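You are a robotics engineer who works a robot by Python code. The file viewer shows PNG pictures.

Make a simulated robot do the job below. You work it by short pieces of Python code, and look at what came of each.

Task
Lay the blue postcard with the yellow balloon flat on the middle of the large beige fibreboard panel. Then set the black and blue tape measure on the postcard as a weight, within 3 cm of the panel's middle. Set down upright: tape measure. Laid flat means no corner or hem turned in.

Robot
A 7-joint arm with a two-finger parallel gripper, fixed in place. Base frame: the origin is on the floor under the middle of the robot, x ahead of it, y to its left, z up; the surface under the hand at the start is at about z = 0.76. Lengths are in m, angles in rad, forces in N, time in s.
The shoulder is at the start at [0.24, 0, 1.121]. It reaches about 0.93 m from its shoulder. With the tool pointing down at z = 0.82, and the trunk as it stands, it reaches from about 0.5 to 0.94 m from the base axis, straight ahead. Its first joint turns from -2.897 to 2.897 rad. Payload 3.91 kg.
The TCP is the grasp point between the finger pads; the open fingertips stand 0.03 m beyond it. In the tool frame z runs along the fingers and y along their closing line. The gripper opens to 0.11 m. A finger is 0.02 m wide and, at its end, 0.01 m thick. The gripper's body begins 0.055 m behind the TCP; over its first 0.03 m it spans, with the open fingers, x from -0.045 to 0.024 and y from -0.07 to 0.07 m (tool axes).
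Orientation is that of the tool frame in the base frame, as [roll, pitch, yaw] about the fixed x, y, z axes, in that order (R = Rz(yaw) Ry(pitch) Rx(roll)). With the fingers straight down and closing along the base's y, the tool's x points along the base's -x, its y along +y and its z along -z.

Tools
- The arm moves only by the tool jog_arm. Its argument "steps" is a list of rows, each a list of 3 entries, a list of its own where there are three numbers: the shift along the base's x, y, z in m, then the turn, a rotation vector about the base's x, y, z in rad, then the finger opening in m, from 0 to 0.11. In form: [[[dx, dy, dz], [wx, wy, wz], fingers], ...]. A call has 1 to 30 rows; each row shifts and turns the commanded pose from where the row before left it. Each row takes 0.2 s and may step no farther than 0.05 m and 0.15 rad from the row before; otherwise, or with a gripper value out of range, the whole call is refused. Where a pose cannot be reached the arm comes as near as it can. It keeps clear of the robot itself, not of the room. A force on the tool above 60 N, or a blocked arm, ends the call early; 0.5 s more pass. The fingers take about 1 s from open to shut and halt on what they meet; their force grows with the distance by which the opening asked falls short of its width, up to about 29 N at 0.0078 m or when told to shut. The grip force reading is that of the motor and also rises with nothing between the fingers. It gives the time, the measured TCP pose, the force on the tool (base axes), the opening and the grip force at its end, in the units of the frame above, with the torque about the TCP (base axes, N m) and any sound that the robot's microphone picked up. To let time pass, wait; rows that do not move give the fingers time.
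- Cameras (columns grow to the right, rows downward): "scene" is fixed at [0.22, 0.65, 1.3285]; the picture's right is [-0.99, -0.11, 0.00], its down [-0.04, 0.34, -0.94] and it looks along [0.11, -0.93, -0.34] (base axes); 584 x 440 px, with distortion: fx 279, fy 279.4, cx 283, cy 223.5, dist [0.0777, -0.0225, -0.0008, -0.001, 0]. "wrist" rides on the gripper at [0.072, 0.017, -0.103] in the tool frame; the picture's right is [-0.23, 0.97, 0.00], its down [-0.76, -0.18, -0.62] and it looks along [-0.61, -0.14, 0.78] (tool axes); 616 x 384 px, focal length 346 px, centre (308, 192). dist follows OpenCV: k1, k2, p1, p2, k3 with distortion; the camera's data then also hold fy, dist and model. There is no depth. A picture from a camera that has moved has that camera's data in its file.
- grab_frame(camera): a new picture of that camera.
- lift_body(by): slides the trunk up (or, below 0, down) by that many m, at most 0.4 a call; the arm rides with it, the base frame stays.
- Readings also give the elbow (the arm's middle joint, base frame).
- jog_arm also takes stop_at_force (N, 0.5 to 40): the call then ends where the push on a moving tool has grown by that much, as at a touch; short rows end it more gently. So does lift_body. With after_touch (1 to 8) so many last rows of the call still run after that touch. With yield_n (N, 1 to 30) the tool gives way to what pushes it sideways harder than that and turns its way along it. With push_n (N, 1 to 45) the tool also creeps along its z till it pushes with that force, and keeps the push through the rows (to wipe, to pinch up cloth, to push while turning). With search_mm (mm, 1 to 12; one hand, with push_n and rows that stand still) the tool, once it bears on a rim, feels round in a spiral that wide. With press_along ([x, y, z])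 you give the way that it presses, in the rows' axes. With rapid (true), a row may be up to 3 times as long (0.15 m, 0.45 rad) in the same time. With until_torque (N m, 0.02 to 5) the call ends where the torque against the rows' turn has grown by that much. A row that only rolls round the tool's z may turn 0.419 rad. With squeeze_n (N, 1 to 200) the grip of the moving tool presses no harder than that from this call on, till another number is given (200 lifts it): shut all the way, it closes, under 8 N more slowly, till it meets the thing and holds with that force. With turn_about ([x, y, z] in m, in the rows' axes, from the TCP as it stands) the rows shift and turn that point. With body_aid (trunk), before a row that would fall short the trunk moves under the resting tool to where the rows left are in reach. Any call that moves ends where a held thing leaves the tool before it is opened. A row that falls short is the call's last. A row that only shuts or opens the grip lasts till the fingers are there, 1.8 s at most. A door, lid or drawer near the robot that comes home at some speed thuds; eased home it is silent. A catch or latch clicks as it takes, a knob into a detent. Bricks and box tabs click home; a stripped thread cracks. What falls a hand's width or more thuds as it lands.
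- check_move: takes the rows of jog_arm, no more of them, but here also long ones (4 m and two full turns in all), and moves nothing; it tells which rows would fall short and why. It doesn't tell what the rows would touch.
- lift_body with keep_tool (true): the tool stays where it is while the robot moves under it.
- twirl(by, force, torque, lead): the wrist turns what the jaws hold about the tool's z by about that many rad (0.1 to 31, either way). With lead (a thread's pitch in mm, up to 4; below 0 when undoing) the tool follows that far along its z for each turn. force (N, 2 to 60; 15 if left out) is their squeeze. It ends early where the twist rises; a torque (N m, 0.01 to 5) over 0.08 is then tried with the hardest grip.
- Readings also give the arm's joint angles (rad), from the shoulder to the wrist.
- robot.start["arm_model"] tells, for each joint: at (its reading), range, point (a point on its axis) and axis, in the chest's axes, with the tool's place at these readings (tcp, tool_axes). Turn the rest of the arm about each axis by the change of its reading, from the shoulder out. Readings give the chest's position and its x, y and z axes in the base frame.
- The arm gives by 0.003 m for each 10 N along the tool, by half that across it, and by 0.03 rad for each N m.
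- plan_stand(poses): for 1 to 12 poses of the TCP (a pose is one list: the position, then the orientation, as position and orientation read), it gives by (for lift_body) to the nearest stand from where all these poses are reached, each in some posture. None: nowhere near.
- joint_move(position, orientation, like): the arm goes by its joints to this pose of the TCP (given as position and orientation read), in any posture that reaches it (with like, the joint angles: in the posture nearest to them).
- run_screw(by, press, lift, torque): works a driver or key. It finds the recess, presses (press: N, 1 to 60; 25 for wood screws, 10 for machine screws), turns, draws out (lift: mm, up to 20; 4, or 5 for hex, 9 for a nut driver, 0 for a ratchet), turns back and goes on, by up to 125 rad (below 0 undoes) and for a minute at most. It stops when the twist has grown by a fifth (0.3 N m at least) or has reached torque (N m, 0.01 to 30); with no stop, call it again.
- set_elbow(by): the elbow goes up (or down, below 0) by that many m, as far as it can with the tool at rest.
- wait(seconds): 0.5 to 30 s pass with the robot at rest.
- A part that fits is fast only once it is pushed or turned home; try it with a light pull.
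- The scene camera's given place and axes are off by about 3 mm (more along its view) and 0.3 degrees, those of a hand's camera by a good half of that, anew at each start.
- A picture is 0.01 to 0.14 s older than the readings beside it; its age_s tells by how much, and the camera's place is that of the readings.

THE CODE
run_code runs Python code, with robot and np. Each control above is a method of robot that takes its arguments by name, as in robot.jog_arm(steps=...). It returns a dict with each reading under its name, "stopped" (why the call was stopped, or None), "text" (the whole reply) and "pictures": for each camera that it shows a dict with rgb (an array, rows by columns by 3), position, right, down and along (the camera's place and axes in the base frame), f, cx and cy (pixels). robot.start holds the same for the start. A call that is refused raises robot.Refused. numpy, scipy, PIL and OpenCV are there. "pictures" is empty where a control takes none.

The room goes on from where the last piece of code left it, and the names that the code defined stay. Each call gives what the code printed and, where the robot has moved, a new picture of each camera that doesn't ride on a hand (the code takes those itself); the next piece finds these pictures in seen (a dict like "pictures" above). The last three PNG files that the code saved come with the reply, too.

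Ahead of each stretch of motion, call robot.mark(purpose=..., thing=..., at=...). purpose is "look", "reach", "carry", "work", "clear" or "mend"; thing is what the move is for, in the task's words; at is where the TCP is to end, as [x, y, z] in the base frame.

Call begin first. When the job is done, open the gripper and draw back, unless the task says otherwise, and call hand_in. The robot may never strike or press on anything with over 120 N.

Request:
begin()

```text
The code runs in /workdir/runs/start0.
clock: 0.0
position: [0.5956, -0.2996, 1.0179]
orientation: [-3.14, -0.001, -3.141]
contact_force: [-0.1, -0.4, -0.2]
ft_torque: [-0.01, 0.01, 0.02]
finger_gap: 0.1097
grasp_force: 0.0
joint angles: [1.573, 1.393, -1.164, 1.901, 1.525, -2.011, 0.281]
elbow: [0.2672, -0.3549, 1.0712]
trunk travel left (down, up): [-0.636, 0.046]
chest position: [0.1408, 0.0003, 1.1192]
chest axes: [[1.0, 0.0, 0.0], [0.0, 1.0, 0.0], [0.0, 0.0, 1.0]]
at 0 s; pictures: scene
```

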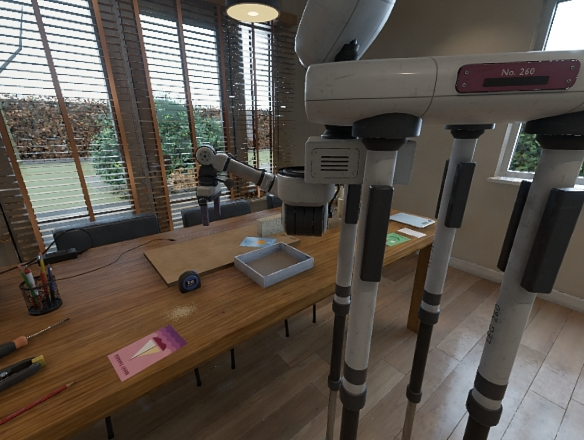

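```python
from PIL import Image
import cv2
print(robot.start.keys())
print(robot.start['text'])
print(robot.start['arm_model'])
s=robot.grab_frame(camera='scene'); w=robot.grab_frame(camera='wrist')
S=s['pictures']['scene']; W=w['pictures']['wrist']
print({k:v for k,v in S.items() if k!='rgb'}); print({k:v for k,v in W.items() if k!='rgb'})
Image.fromarray(S['rgb']).resize((1752,1320),Image.LANCZOS).save('s.png')
Image.fromarray(S['rgb'][170:330,130:350]).resize((1540,1120),Image.BICUBIC).save('sc.png')
Image.fromarray(W['rgb']).resize((1540,960),Image.LANCZOS).save('w.png')
```

```text
dict_keys(['stopped', 'text', 'clock', 'position', 'orientation', 'contact_force', 'ft_torque', 'finger_gap', 'grasp_force', 'joint angles', 'elbow', 'trunk travel left (down, up)', 'chest position', 'chest axes', 'pictures', 'arm_model'])
clock: 0.0
position: [0.5956, -0.2996, 1.0179]
orientation: [-3.14, -0.001, -3.141]
contact_force: [-0.1, -0.4, -0.2]
ft_torque: [-0.01, 0.01, 0.02]
finger_gap: 0.1097
grasp_force: 0.0
joint angles: [1.573, 1.393, -1.164, 1.901, 1.525, -2.011, 0.281]
elbow: [0.2672, -0.3549, 1.0712]
trunk travel left (down, up): [-0.636, 0.046]
chest position: [0.1408, 0.0003, 1.1192]
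chest axes: [[1.0, 0.0, 0.0], [0.0, 1.0, 0.0], [0.0, 0.0, 1.0]]
{'at': [1.57254, 1.39277, -1.16431, 1.90119, 1.52507, -2.0101, 0.28135], 'range': [[-2.86234, 2.86234], [-1.15192, 2.16421], [-2.56563, 2.56563], [0.03491, 2.56563], [-2.86234, 2.86234], [-2.00713, 2.00713], [-3.00197, 3.00197]], 'point': [[0.1, 0.0, 0.1], [0.1, 0.0, 0.0], [0.0998, -0.1063, -0.0191], [0.1318, -0.3568, -0.05], [0.2424, -0.3615, -0.0025], [0.4552, -0.3, 0.1017], [0.4552, -0.3, 0.0317]], 'axis': [[0.0, 0.0, -1.0], [-1.0, 0.0018, 0.0], [-0.0018, -0.9842, -0.1771], [-0.3957, -0.162, 0.904], [0.8693, 0.2514, 0.4256], [0.2778, -0.9606, -0.0001], [0.0003, 0.0001, -1.0]], 'slides': [False, False, False, False, False, False, False], 'tcp': [0.4552, -0.3, -0.1033], 'tool_axes': [[-1.0, -0.0002, -0.0003], [-0.0002, 1.0, 0.0001], [0.0003, 0.0001, -1.0]]}
{'position': array([0.22  , 0.65  , 1.3285]), 'right': array([-0.9935, -0.1137,  0.    ]), 'down': array([-0.0388,  0.3391, -0.9399]), 'along': array([ 0.1069, -0.9338, -0.3413]), 'f': 279.0, 'cx': 283.0, 'cy': 223.5, 'fy': 279.4, 'dist': array([ 0.0777, -0.0225, -0.0008, -0.001 ,  0.    ]), 'model': 'radial', 'age_s': 0.068}
{'position': array([ 0.522 , -0.2832,  1.1216]), 'right': array([ 2.260e-01,  9.741e-01, -5.000e-04]), 'down': array([ 0.762 , -0.1765,  0.623 ]), 'along': array([ 0.6069, -0.1412, -0.7822]), 'f': 346.1, 'cx': 308.0, 'cy': 192.0, 'age_s': 0.095}
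at 0 s; pictures: s.png, sc.png, w.png
```

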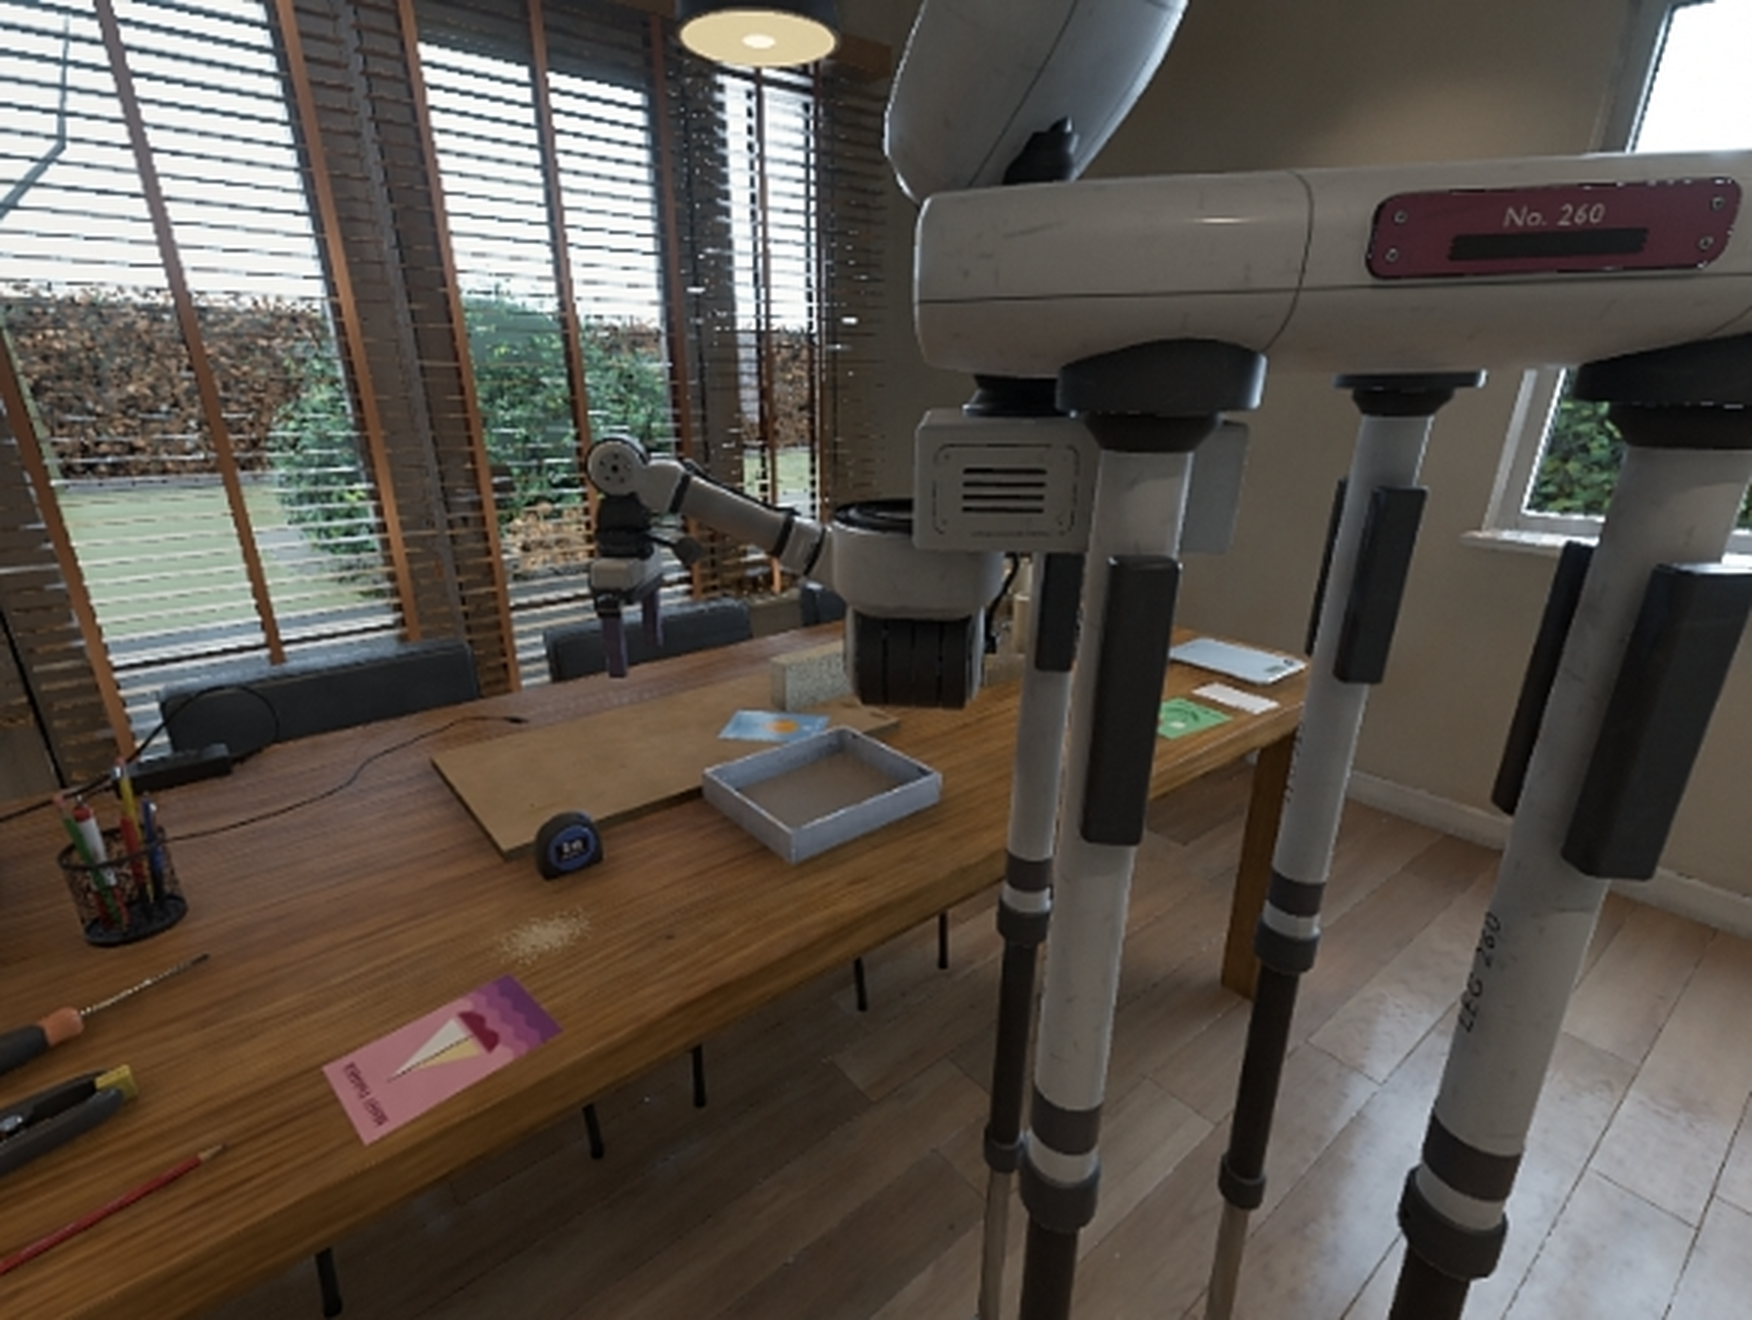

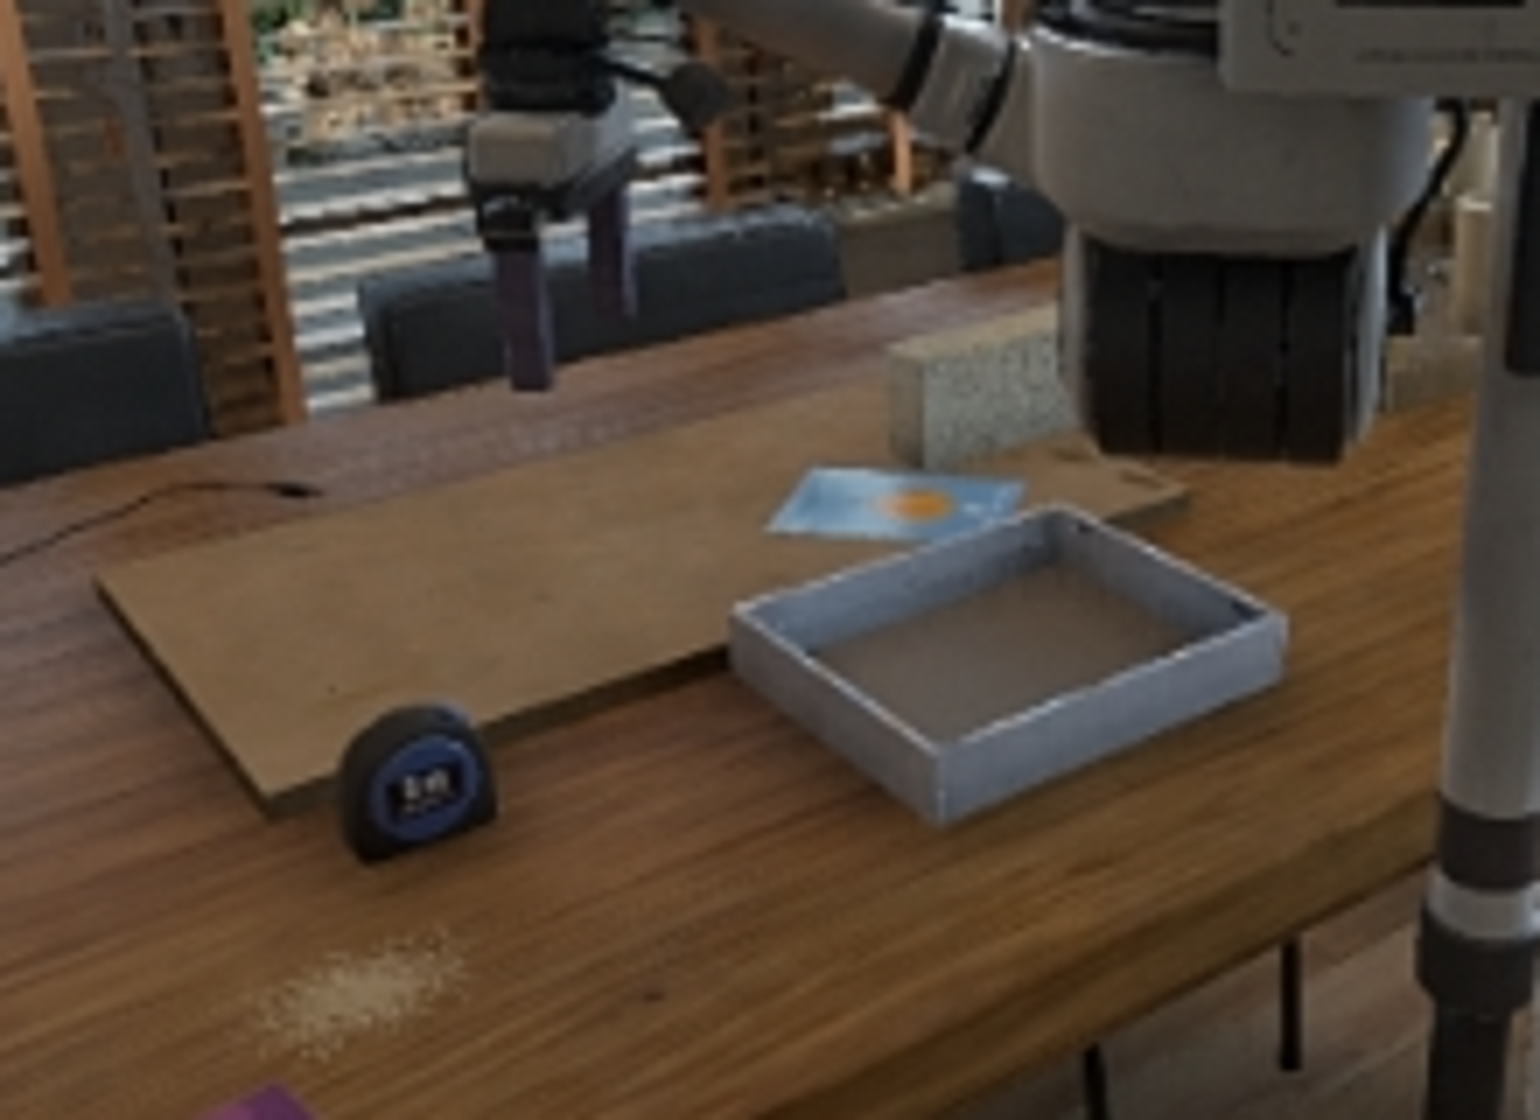

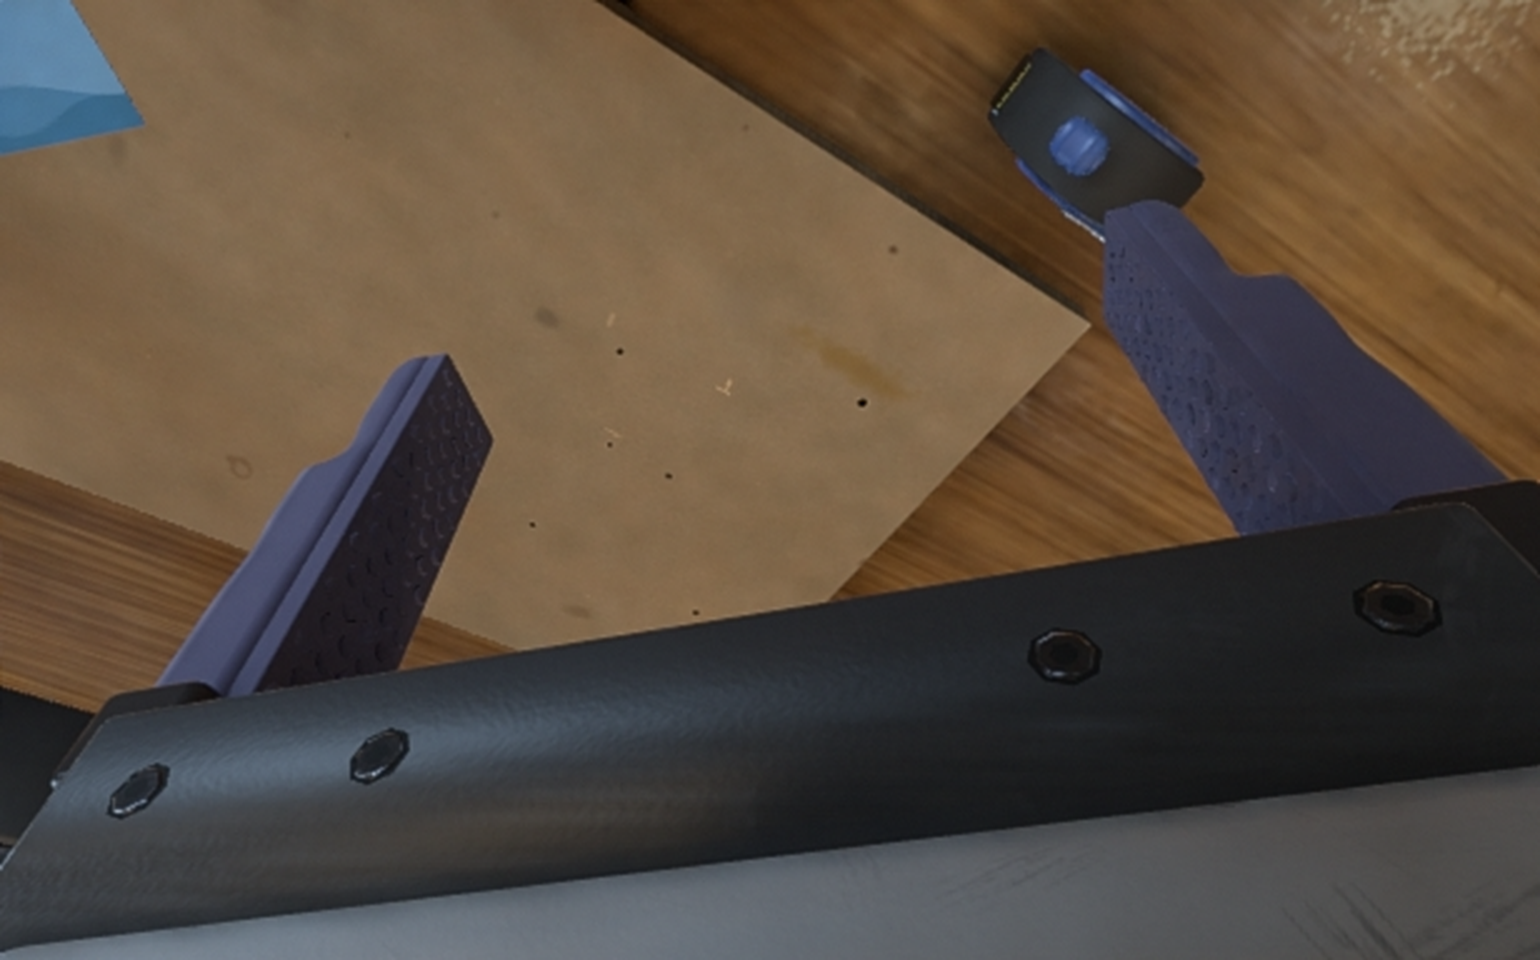

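```python
def ray(C,u,v):
    if 'dist' in C and C['dist'] is not None:
        K=np.array([[C['f'],0,C['cx']],[0,C.get('fy',C['f']),C['cy']],[0,0,1.]])
        x,y=cv2.undistortPoints(np.array([[[u,v]]],float),K,np.array(C['dist'],float))[0,0]
    else:
        x=(u-C['cx'])/C['f']; y=(v-C['cy'])/C['f']
    d=np.array(C['right'])*x+np.array(C['down'])*y+np.array(C['along'])
    return np.array(C['position']),d/np.linalg.norm(d)
def hit(C,u,v,z):
    o,d=ray(C,u,v); return o+d*(z-o[2])/d[2]
def tri(*obs):
    A=np.zeros((3,3));b=np.zeros(3);R=[]
    for C,u,v in obs:
        o,d=ray(C,u,v);M=np.eye(3)-np.outer(d,d);A+=M;b+=M@o;R.append((o,M))
    p=np.linalg.solve(A,b)
    return p,[np.linalg.norm(M@(p-o)) for o,M in R]
def proj(C,P):
    P=np.atleast_2d(P)-np.array(C['position'])
    X=np.stack([P@C['right'],P@C['down'],P@C['along']],1)
    K=np.array([[C['f'],0,C['cx']],[0,C.get('fy',C['f']),C['cy']],[0,0,1.]])
    d=np.array(C['dist'],float) if 'dist' in C else np.zeros(5)
    return cv2.projectPoints(X,np.zeros(3),np.zeros(3),K,d)[0][:,0]
def ortho(C,z,x0,x1,y0,y1,res=0.001):
    # image up = +x, left = +y
    xs=np.arange(x1,x0,-res); ys=np.arange(y1,y0,-res)
    X,Y=np.meshgrid(xs,ys,indexing='ij')
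    P=np.stack([X.ravel(),Y.ravel(),np.full(X.size,z)],1)
    Q=P-np.array(C['position'])
    zz=Q@C['along']; x=(Q@C['right'])/zz; y=(Q@C['down'])/zz
    if 'dist' in C:
        k1,k2,p1,p2,k3=C['dist']; r2=x*x+y*y; f=1+k1*r2+k2*r2*r2
        bad=r2>2.5
        x,y=x*f+2*p1*x*y+p2*(r2+2*x*x), y*f+p1*(r2+2*y*y)+2*p2*x*y
        x[bad]=1e3
    u=x*C['f']+C['cx']; v=y*C.get('fy',C['f'])+C['cy']; u[zz<=0]=-1e4
    im=cv2.remap(C['rgb'],u.reshape(X.shape).astype('f4'),v.reshape(X.shape).astype('f4'),cv2.INTER_CUBIC)
    im=np.ascontiguousarray(im)
    for gx in np.arange(np.ceil(x0/0.05)*0.05,x1,0.05):
        r=int(round((x1-gx)/res)); cv2.line(im,(0,r),(12,r),(255,255,0),1); cv2.putText(im,'%.2f'%gx,(14,r+4),0,0.4,(255,255,0))
        for gy in np.arange(np.ceil(y0/0.05)*0.05,y1,0.05):
            cv2.circle(im,(int(round((y1-gy)/res)),r),1,(255,255,255),-1)
    for gy in np.arange(np.ceil(y0/0.05)*0.05,y1,0.05):
        c=int(round((y1-gy)/res)); cv2.line(im,(c,0),(c,12),(255,255,0),1); cv2.putText(im,'%.2f'%gy,(c-16,24),0,0.4,(255,255,0))
    return im
np.set_printoptions(precision=4,suppress=True)
sc=lambda u,v:((u+.5)/7-.5+130,(v+.5)/7-.5+170)
wc=lambda u,v:((u+.5)/2.5-.5,(v+.5)/2.5-.5)
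print('panel corner',tri((S,*sc(268,800)),(W,*wc(1090,324))))
print('card corner',tri((S,*sc(765,530)),(W,*wc(144,124))),tri((S,*sc(812,467)),(W,*wc(144,124))))
for n,p in dict(a=(268,800),b=(95,580),c=(1190,490),k1=(765,530),k2=(812,467),k3=(1028,483)).items(): print(n,hit(S,*sc(*p),0.77))
Image.fromarray(ortho(S,0.77,0.1,1.2,-1.1,0.3)).save('o.png')
Image.fromarray(ortho(W,0.77,0.1,1.2,-1.1,0.3)).save('ow.png')
```

```text
panel corner (array([ 0.7356, -0.1862,  0.7737]), [np.float64(0.0008264952881400775), np.float64(0.0008264952881403445)])
card corner (array([ 0.567 , -0.5413,  0.774 ]), [np.float64(0.002010891221659755), np.float64(0.0020108912216596766)]) (array([ 0.5418, -0.5041,  0.8336]), [np.float64(0.01700041362635603), np.float64(0.017000413626355893)])
a [ 0.738  -0.1913  0.77  ]
b [ 0.9759 -0.4279  0.77  ]
c [ 0.2845 -0.6511  0.77  ]
k1 [ 0.5712 -0.5487  0.77  ]
k2 [ 0.5662 -0.6626  0.77  ]
k3 [ 0.4027 -0.6506  0.77  ]
at 0 s; pictures: o.png, ow.png
```

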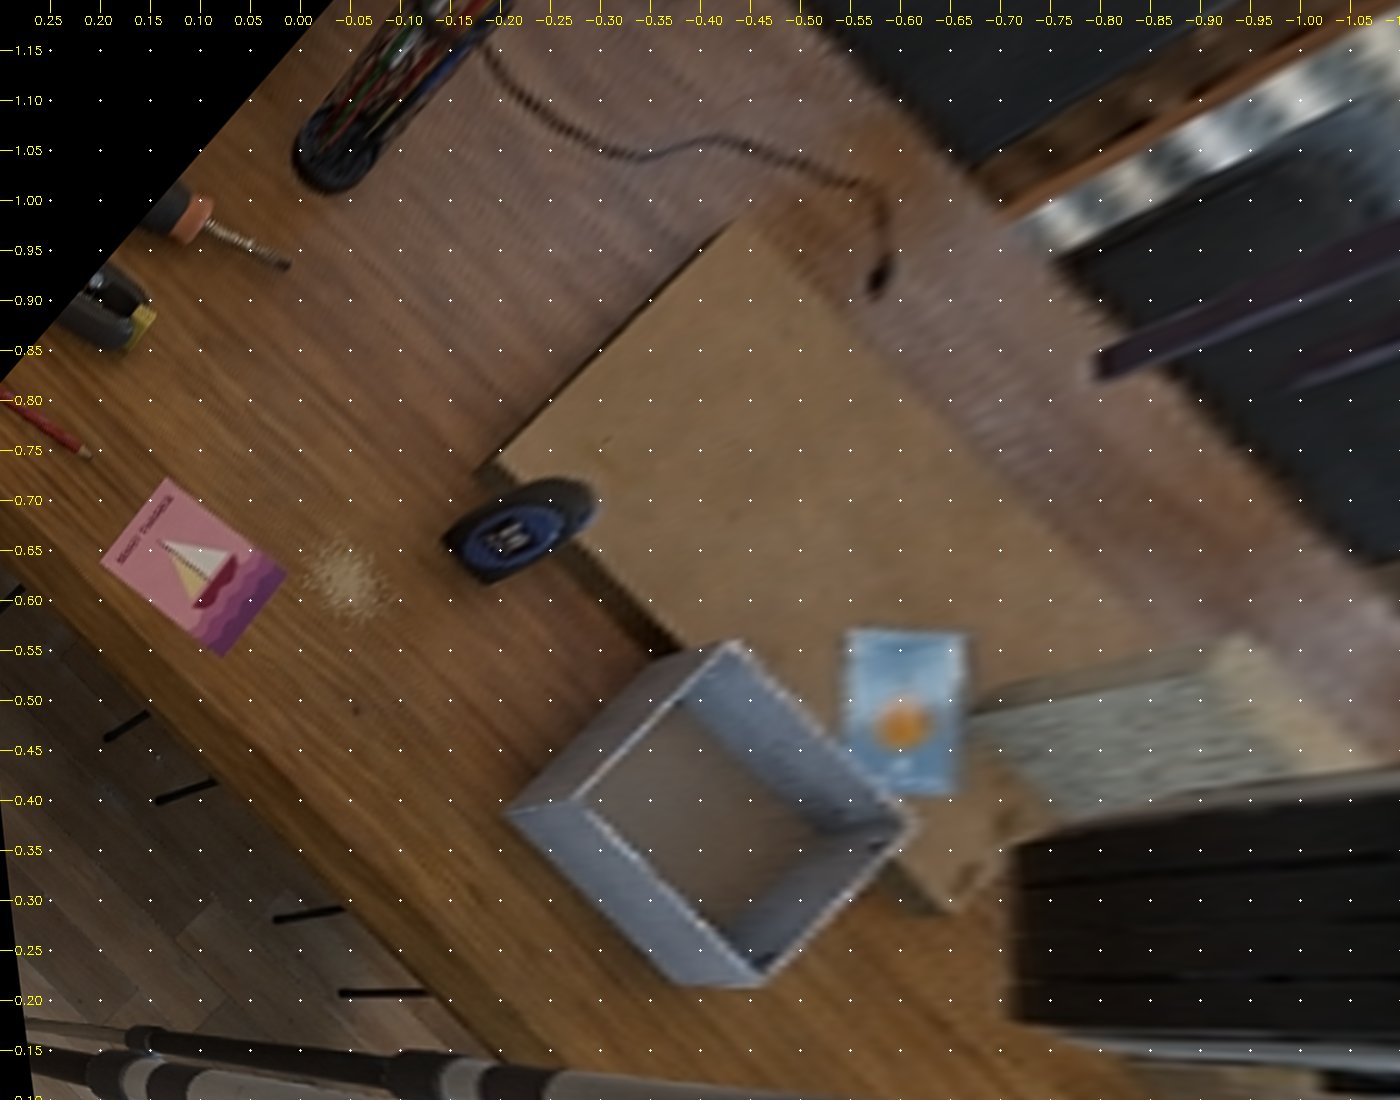

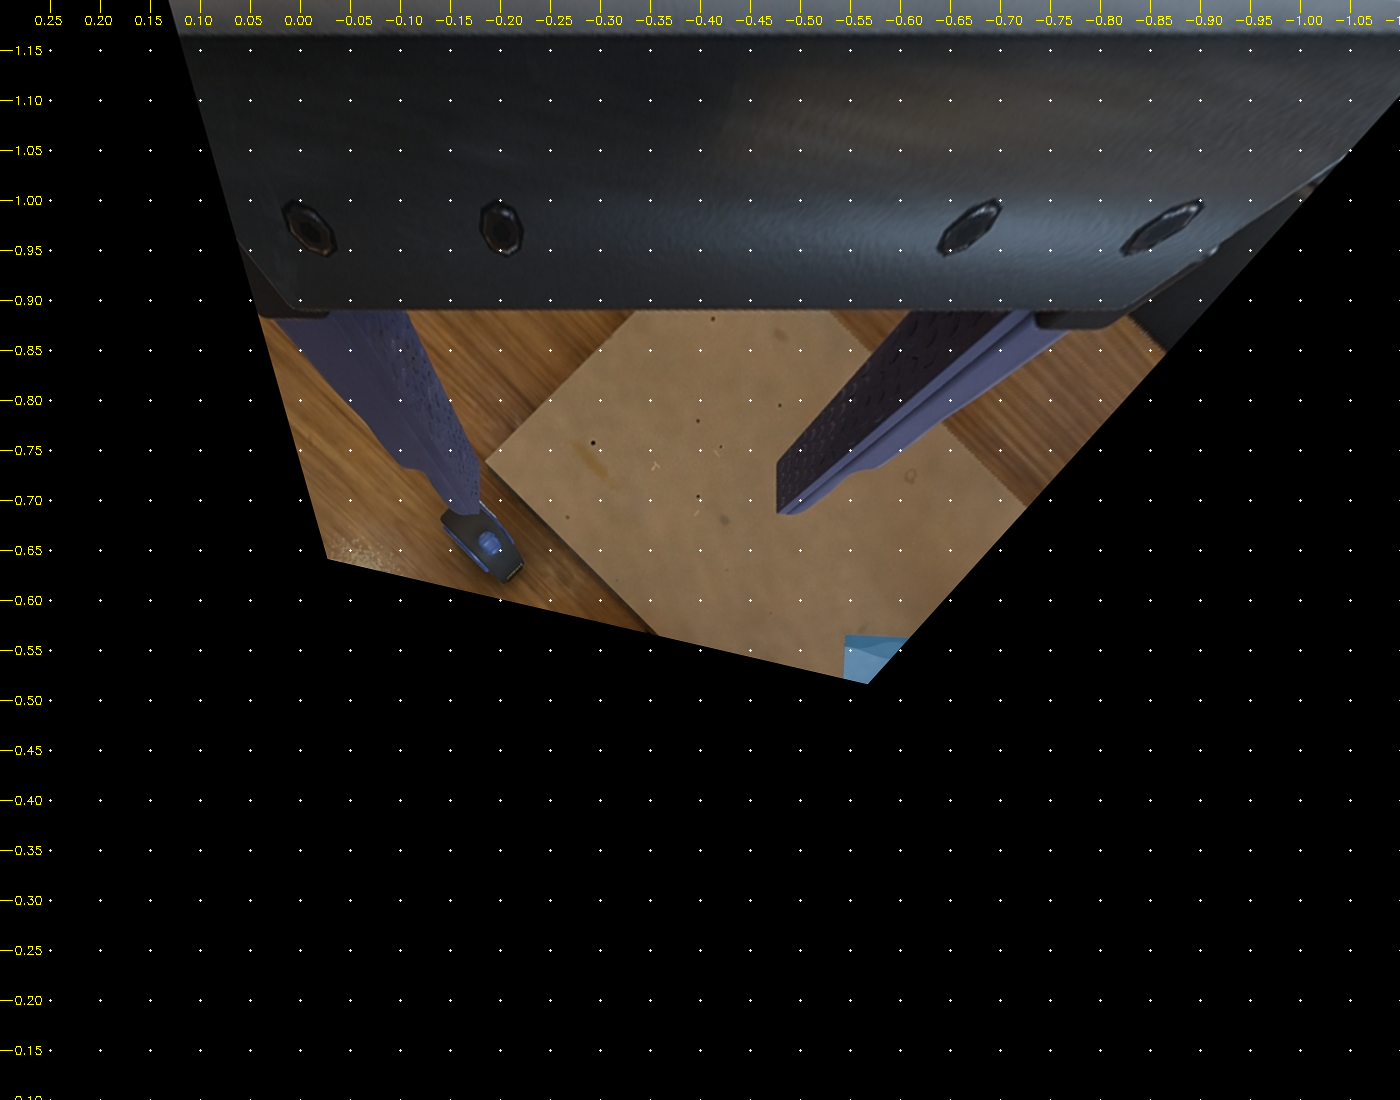

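```python
from scipy.spatial.transform import Rotation as Rot
def avg(cam,n=6):
    fr=[robot.grab_frame(camera=cam)['pictures'][cam] for _ in range(n)]
    C=dict(fr[-1]); C['rgb']=np.mean([f['rgb'] for f in fr],0).round().astype('u1'); return C
S0=avg('scene',8); W0=avg('wrist',3)
def crop(C,u0,v0,u1,v1,k,name,g=1.0):
    a=(255*(C['rgb'][v0:v1,u0:u1]/255.)**g).astype('u1')
    Image.fromarray(a).resize(((u1-u0)*k,(v1-v0)*k),Image.BICUBIC).save(name)
crop(S0,225,195,355,265,12,'a.png',0.75); crop(S0,370,195,450,260,12,'b.png')
for n,p in dict(a=(268,800),b=(95,580),c=(1190,490),k1=(765,530),k2=(812,467),k3=(1028,483),blk=(925,470),blk2=(890,455)).items(): print(n,hit(S,*sc(*p),0.774))
r=robot.check_move(steps=[[[-0.125,-0.285,-0.06],[0,0,0],0.06],[[0.017,-0.01,-0.155],[0,0,0],0.06],[[0.143,0.063,0],[0,0,0.8],0.06],[[0,0.1,0.13],[0,0,0],0.08],[[0.01,0.25,0],[0,0,0],0.08],[[0,0,-0.12],[0,0,0],0.08]])
print(r['text'])
```

```text
a [ 0.7343 -0.1853  0.774 ]
b [ 0.9705 -0.4202  0.774 ]
c [ 0.2841 -0.6418  0.774 ]
k1 [ 0.5687 -0.5401  0.774 ]
k2 [ 0.5637 -0.6532  0.774 ]
k3 [ 0.4013 -0.6413  0.774 ]
blk [ 0.4799 -0.6569  0.774 ]
blk2 [ 0.5113 -0.6826  0.774 ]
every row is in reach
at 0 s; pictures: scene, a.png, b.png
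```

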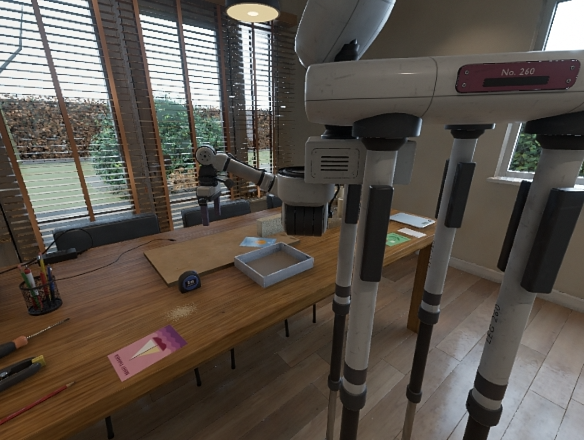

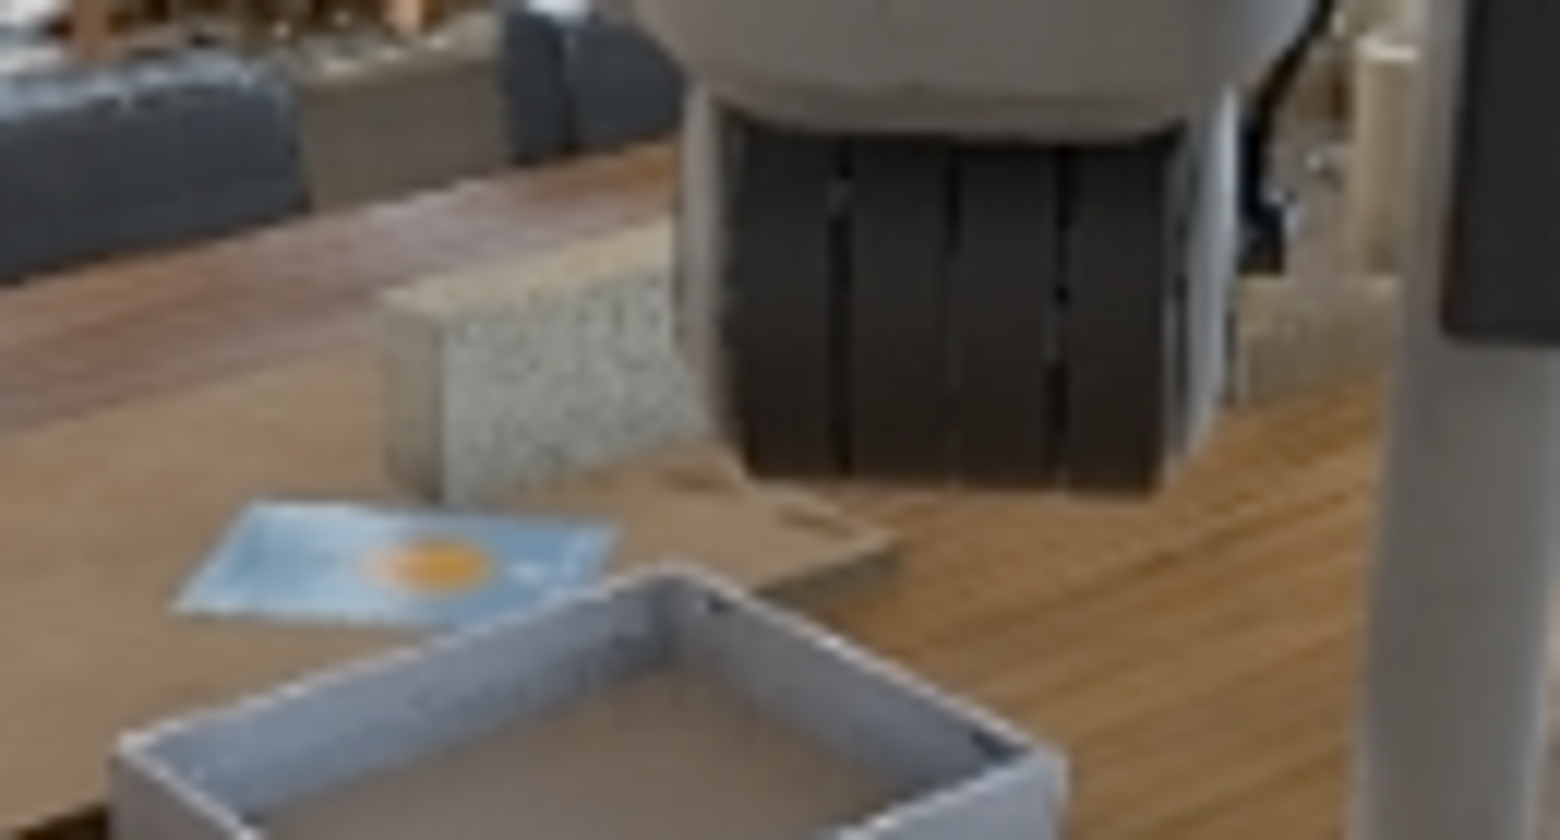

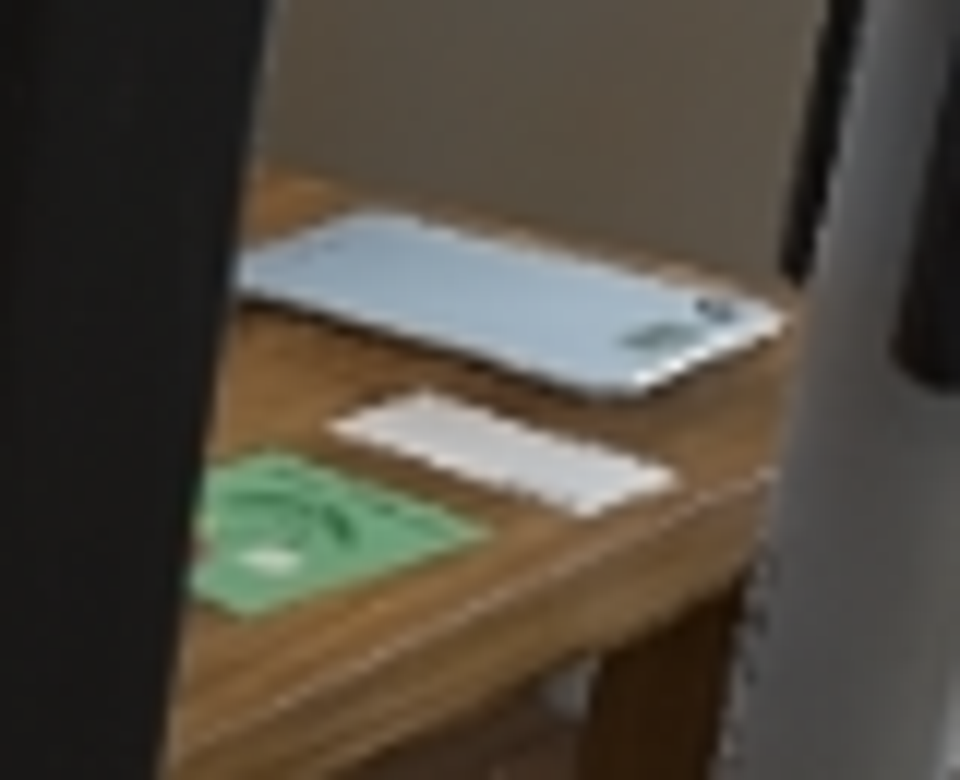

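```python
cur=dict(p=np.array(robot.start['position']),R=Rot.from_euler('xyz',robot.start['orientation']),g=0.11)
def Rdown(yaw): return Rot.from_euler('z',yaw)*Rot.from_matrix(np.diag([-1.,1,-1]))
def upd(r):
    cur['p']=np.array(r['position']); cur['R']=Rot.from_euler('xyz',r['orientation']); return r
def rows_line(p,R,g,n):
    dp=np.array(p)-cur['p']; dw=(R*cur['R'].inv()).as_rotvec()
    s=(1-np.cos(np.linspace(0,np.pi,n+1)))/2
    return [[(dp*(s[i+1]-s[i])).tolist(),(dw*(s[i+1]-s[i])).tolist(),float(g)] for i in range(n)]
tgt=[0.455,-0.58,0.965]
rows=rows_line(tgt,Rdown(0),0.05,12)
print(robot.check_move(steps=rows)['text'])
robot.mark(purpose='reach',thing='blue postcard with the yellow balloon',at=[0.487,-0.593,0.804])
r=upd(robot.jog_arm(steps=rows)); print(r['text'])
W1=avg('wrist',3)
crop(W1,0,0,616,384,3,'w.png')
Image.fromarray(ortho(W1,0.774,0.3,0.85,-1.0,-0.25,0.0005)).save('ow.png')
```

```text
every row is in reach
clock: 2.9
position: [0.4554, -0.5813, 0.965]
orientation: [3.141, -0.002, -3.141]
contact_force: [0.0, -0.1, -0.4]
ft_torque: [-0.04, 0.0, 0.01]
finger_gap: 0.05
grasp_force: 0.1
joint angles: [1.847, 1.592, -1.466, 1.267, 1.559, -1.679, -0.581]
elbow: [0.1761, -0.3558, 1.1341]
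joints allow a turn about the tool's z of: [3.491, -2.269]
trunk travel left (down, up): [-0.636, 0.046]
chest position: [0.1409, 0.0003, 1.1188]
chest axes: [[1.0, 0.0, -0.0001], [0.0, 1.0, 0.0], [0.0001, 0.0, 1.0]]
at 3 s; pictures: scene, w.png, ow.png
```

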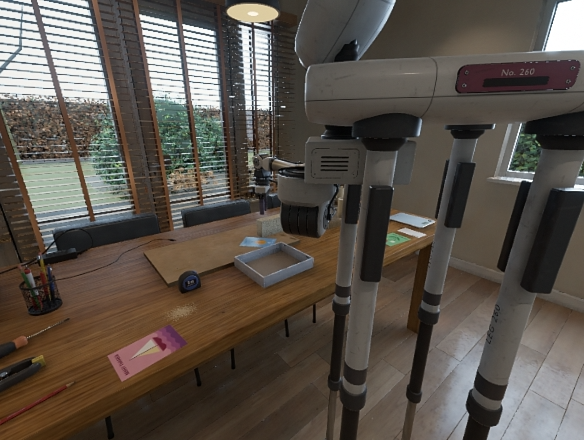

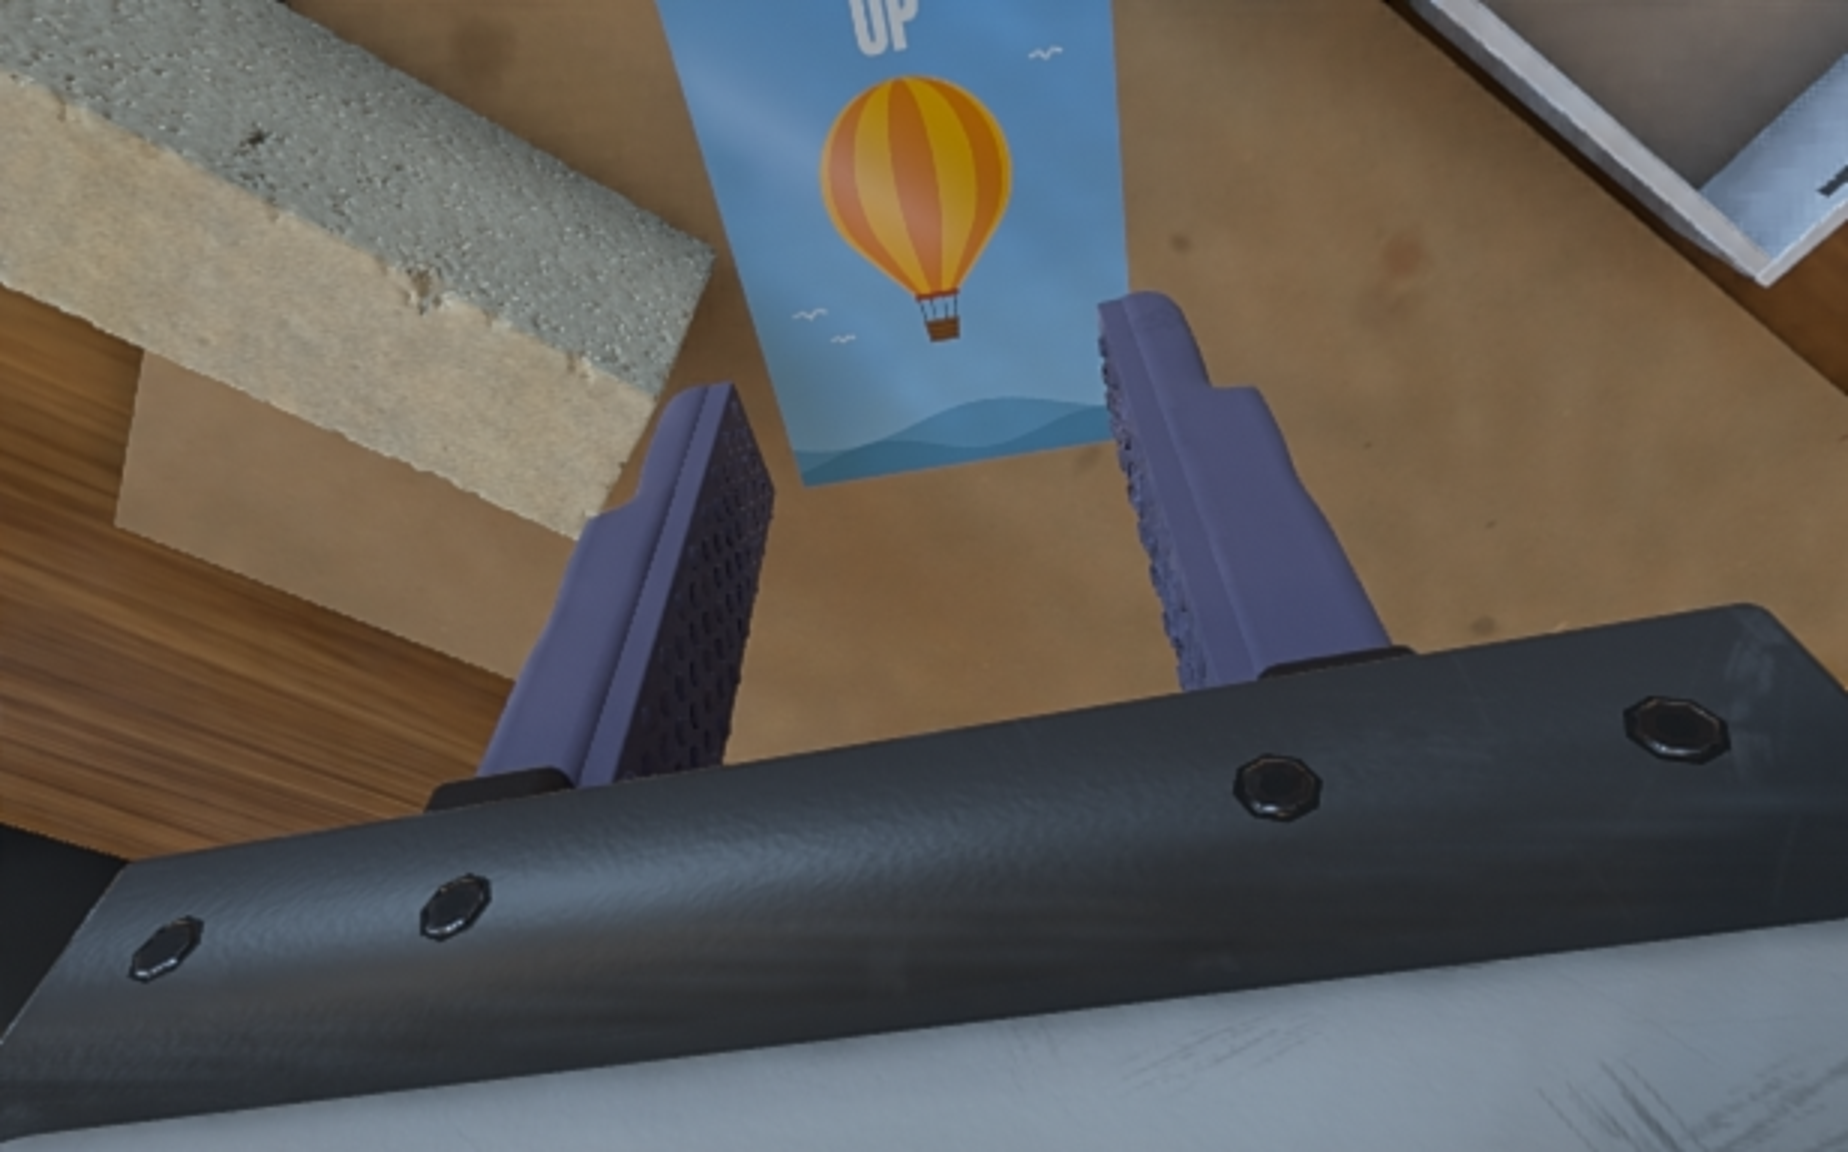

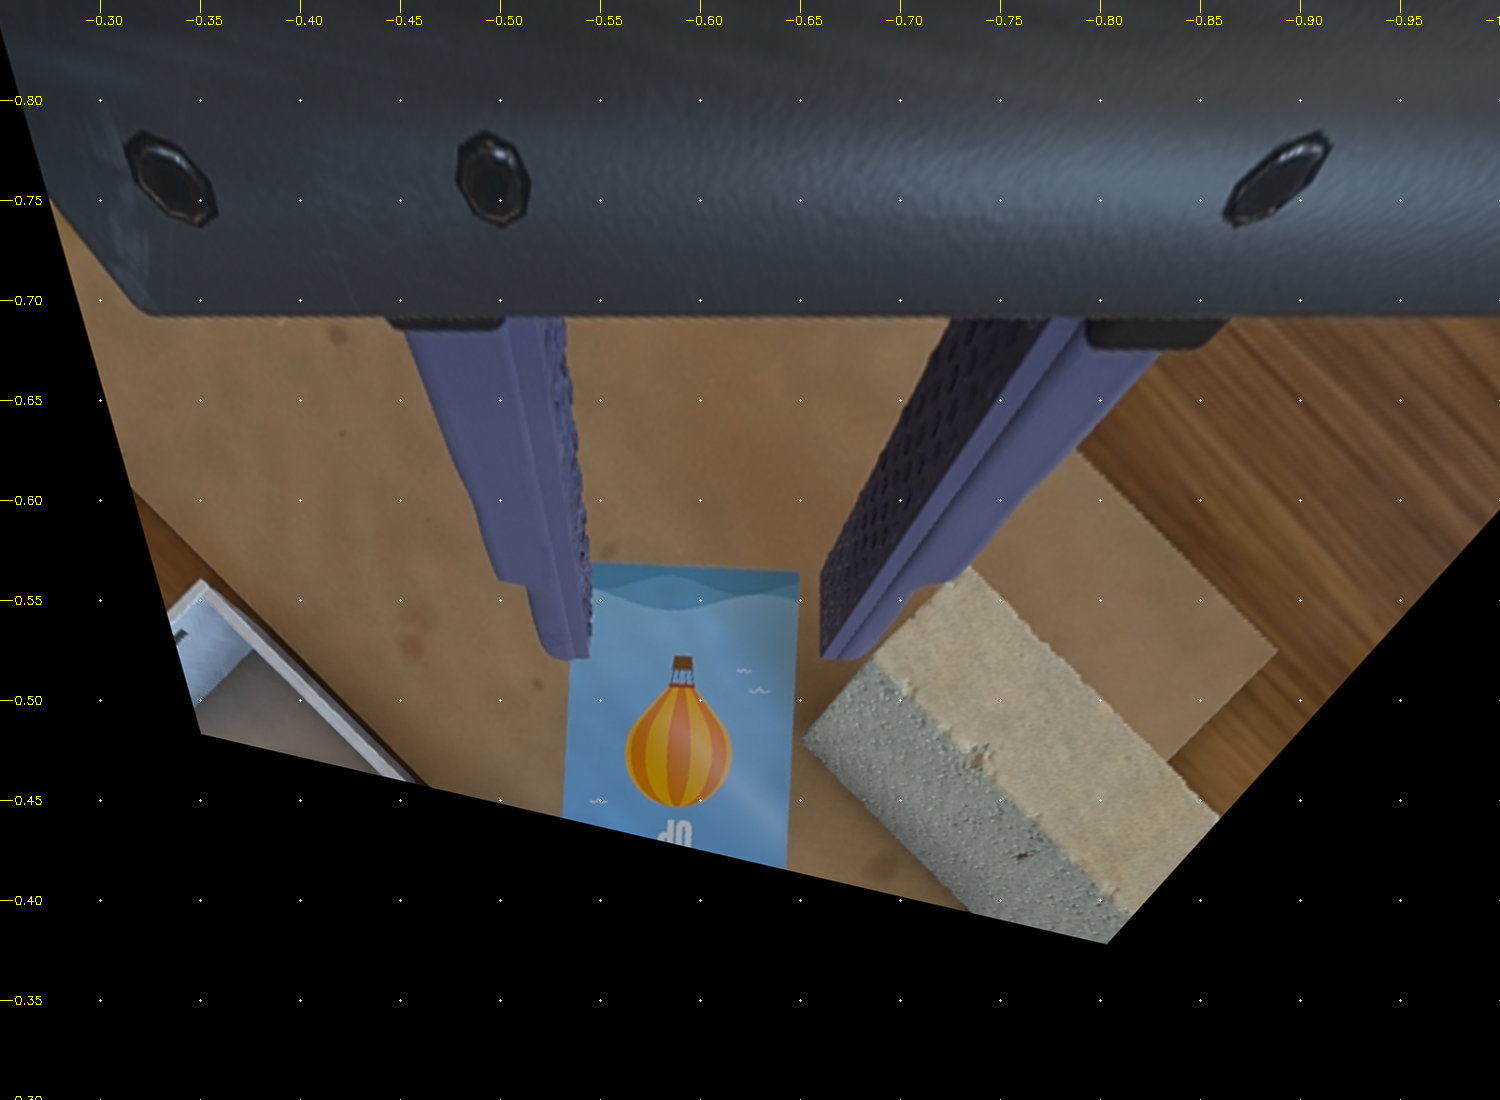

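```python
w3=lambda u,v:((u+.5)/3-.5,(v+.5)/3-.5)
s12=lambda u,v:((u+.5)/12-.5+225,(v+.5)/12-.5+195)
for a,b in [((546,317),(1484,626)),((347,134),(1367,444)),((495,214),(1491,523)),((118,150),(1087,460))]:
    print(tri((W0,*wc(*a)),(W1,*w3(*b))))
print('brick top',tri((S0,*s12(443,320)),(W1,*w3(655,398))),'base',tri((S0,*s12(445,503)),(W1,*w3(714,252))))
for z in (0.774,0.777):
    A=hit(W0,*wc(1090,324),z); D=hit(W1,*w3(115,525),z)
    print(z,A,D,(A+D)/2,'card',hit(W1,*w3(805,486),z),hit(W0,*wc(144,124),z),hit(W1,*w3(657,0),z),hit(W1,*w3(1112,0),z),hit(W1,*w3(1130,290),z),hit(S0,*s12(620,525),z))
```

```text
(array([ 0.6763, -0.4209,  0.7793]), [np.float64(0.0006308078616368237), np.float64(0.000630807861636854)])
(array([ 0.5859, -0.4655,  0.779 ]), [np.float64(0.0005926488706390366), np.float64(0.0005926488706389746)])
(array([ 0.6279, -0.4232,  0.7791]), [np.float64(0.0005137235760192613), np.float64(0.0005137235760193231)])
(array([ 0.571 , -0.5546,  0.7797]), [np.float64(0.0004786111607674804), np.float64(0.0004786111607675963)])
brick top (array([ 0.4787, -0.65  ,  0.8615]), [np.float64(0.001131241003725501), np.float64(0.001131241003725606)]) base (array([ 0.4788, -0.6496,  0.7785]), [np.float64(0.00012234325324284837), np.float64(0.00012234325324268837)])
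0.774 [ 0.7364 -0.1861  0.774 ] [ 0.525  -0.8885  0.774 ] [ 0.6307 -0.5373  0.774 ] card [ 0.5639 -0.6492  0.774 ] [ 0.5652 -0.5422  0.774 ] [ 0.4155 -0.6422  0.774 ] [ 0.4414 -0.5306  0.774 ] [ 0.5191 -0.5344  0.774 ] [ 0.403  -0.6447  0.774 ]
0.777 [ 0.7346 -0.1869  0.777 ] [ 0.5235 -0.8852  0.777 ] [ 0.629  -0.5361  0.777 ] card [ 0.5621 -0.6483  0.777 ] [ 0.5648 -0.54    0.777 ] [ 0.4152 -0.6414  0.777 ] [ 0.4408 -0.531   0.777 ] [ 0.5177 -0.5347  0.777 ] [ 0.402  -0.6377  0.777 ]
at 3 s; pictures: none, as the robot has not moved
```

```python
MID=np.array([0.6287,-0.5358]); ZP=0.778
robot.mark(purpose='reach',thing='blue postcard with the yellow balloon',at=[0.528,-0.580,0.808])
r=upd(robot.jog_arm(steps=rows_line([0.528,-0.580,0.818],Rdown(0),0.05,9))); print(r['position'],r['orientation'],r['contact_force'],r['stopped'])
if r['stopped'] is None and np.linalg.norm(r['contact_force'])<2:
    r=upd(robot.jog_arm(steps=[[[0,0,-0.002],[0,0,0],0.05]]*10,stop_at_force=2.5)); print(r['text'])
W2=avg('wrist',3); crop(W2,0,0,616,384,2,'w.png')
```

```text
[0.527, -0.58, 0.818] [-3.14, -0.002, -3.141] [-1.0, 0.3, 1.3] None
clock: 6.9
position: [0.529, -0.5802, 0.81]
orientation: [-3.14, -0.002, -3.141]
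contact_force: [-0.1, 0.3, -1.0]
ft_torque: [-0.01, -0.02, -0.01]
finger_gap: 0.05
grasp_force: 0.1
joint angles: [1.653, 1.388, -1.581, 1.068, 1.414, -1.475, -0.574]
elbow: [0.2497, -0.3559, 1.055]
joints allow a turn about the tool's z of: [3.665, -2.443]
trunk travel left (down, up): [-0.636, 0.047]
chest position: [0.1405, 0.0011, 1.1204]
chest axes: [[1.0, 0.0, 0.0], [0.0, 1.0, -0.0001], [0.0, 0.0001, 1.0]]
stopped in row 6: the force on the tool changed by as much as was asked; the commanded pose now lies on the row's line, as far along as the tool got
at 7 s; pictures: scene, w.png
```

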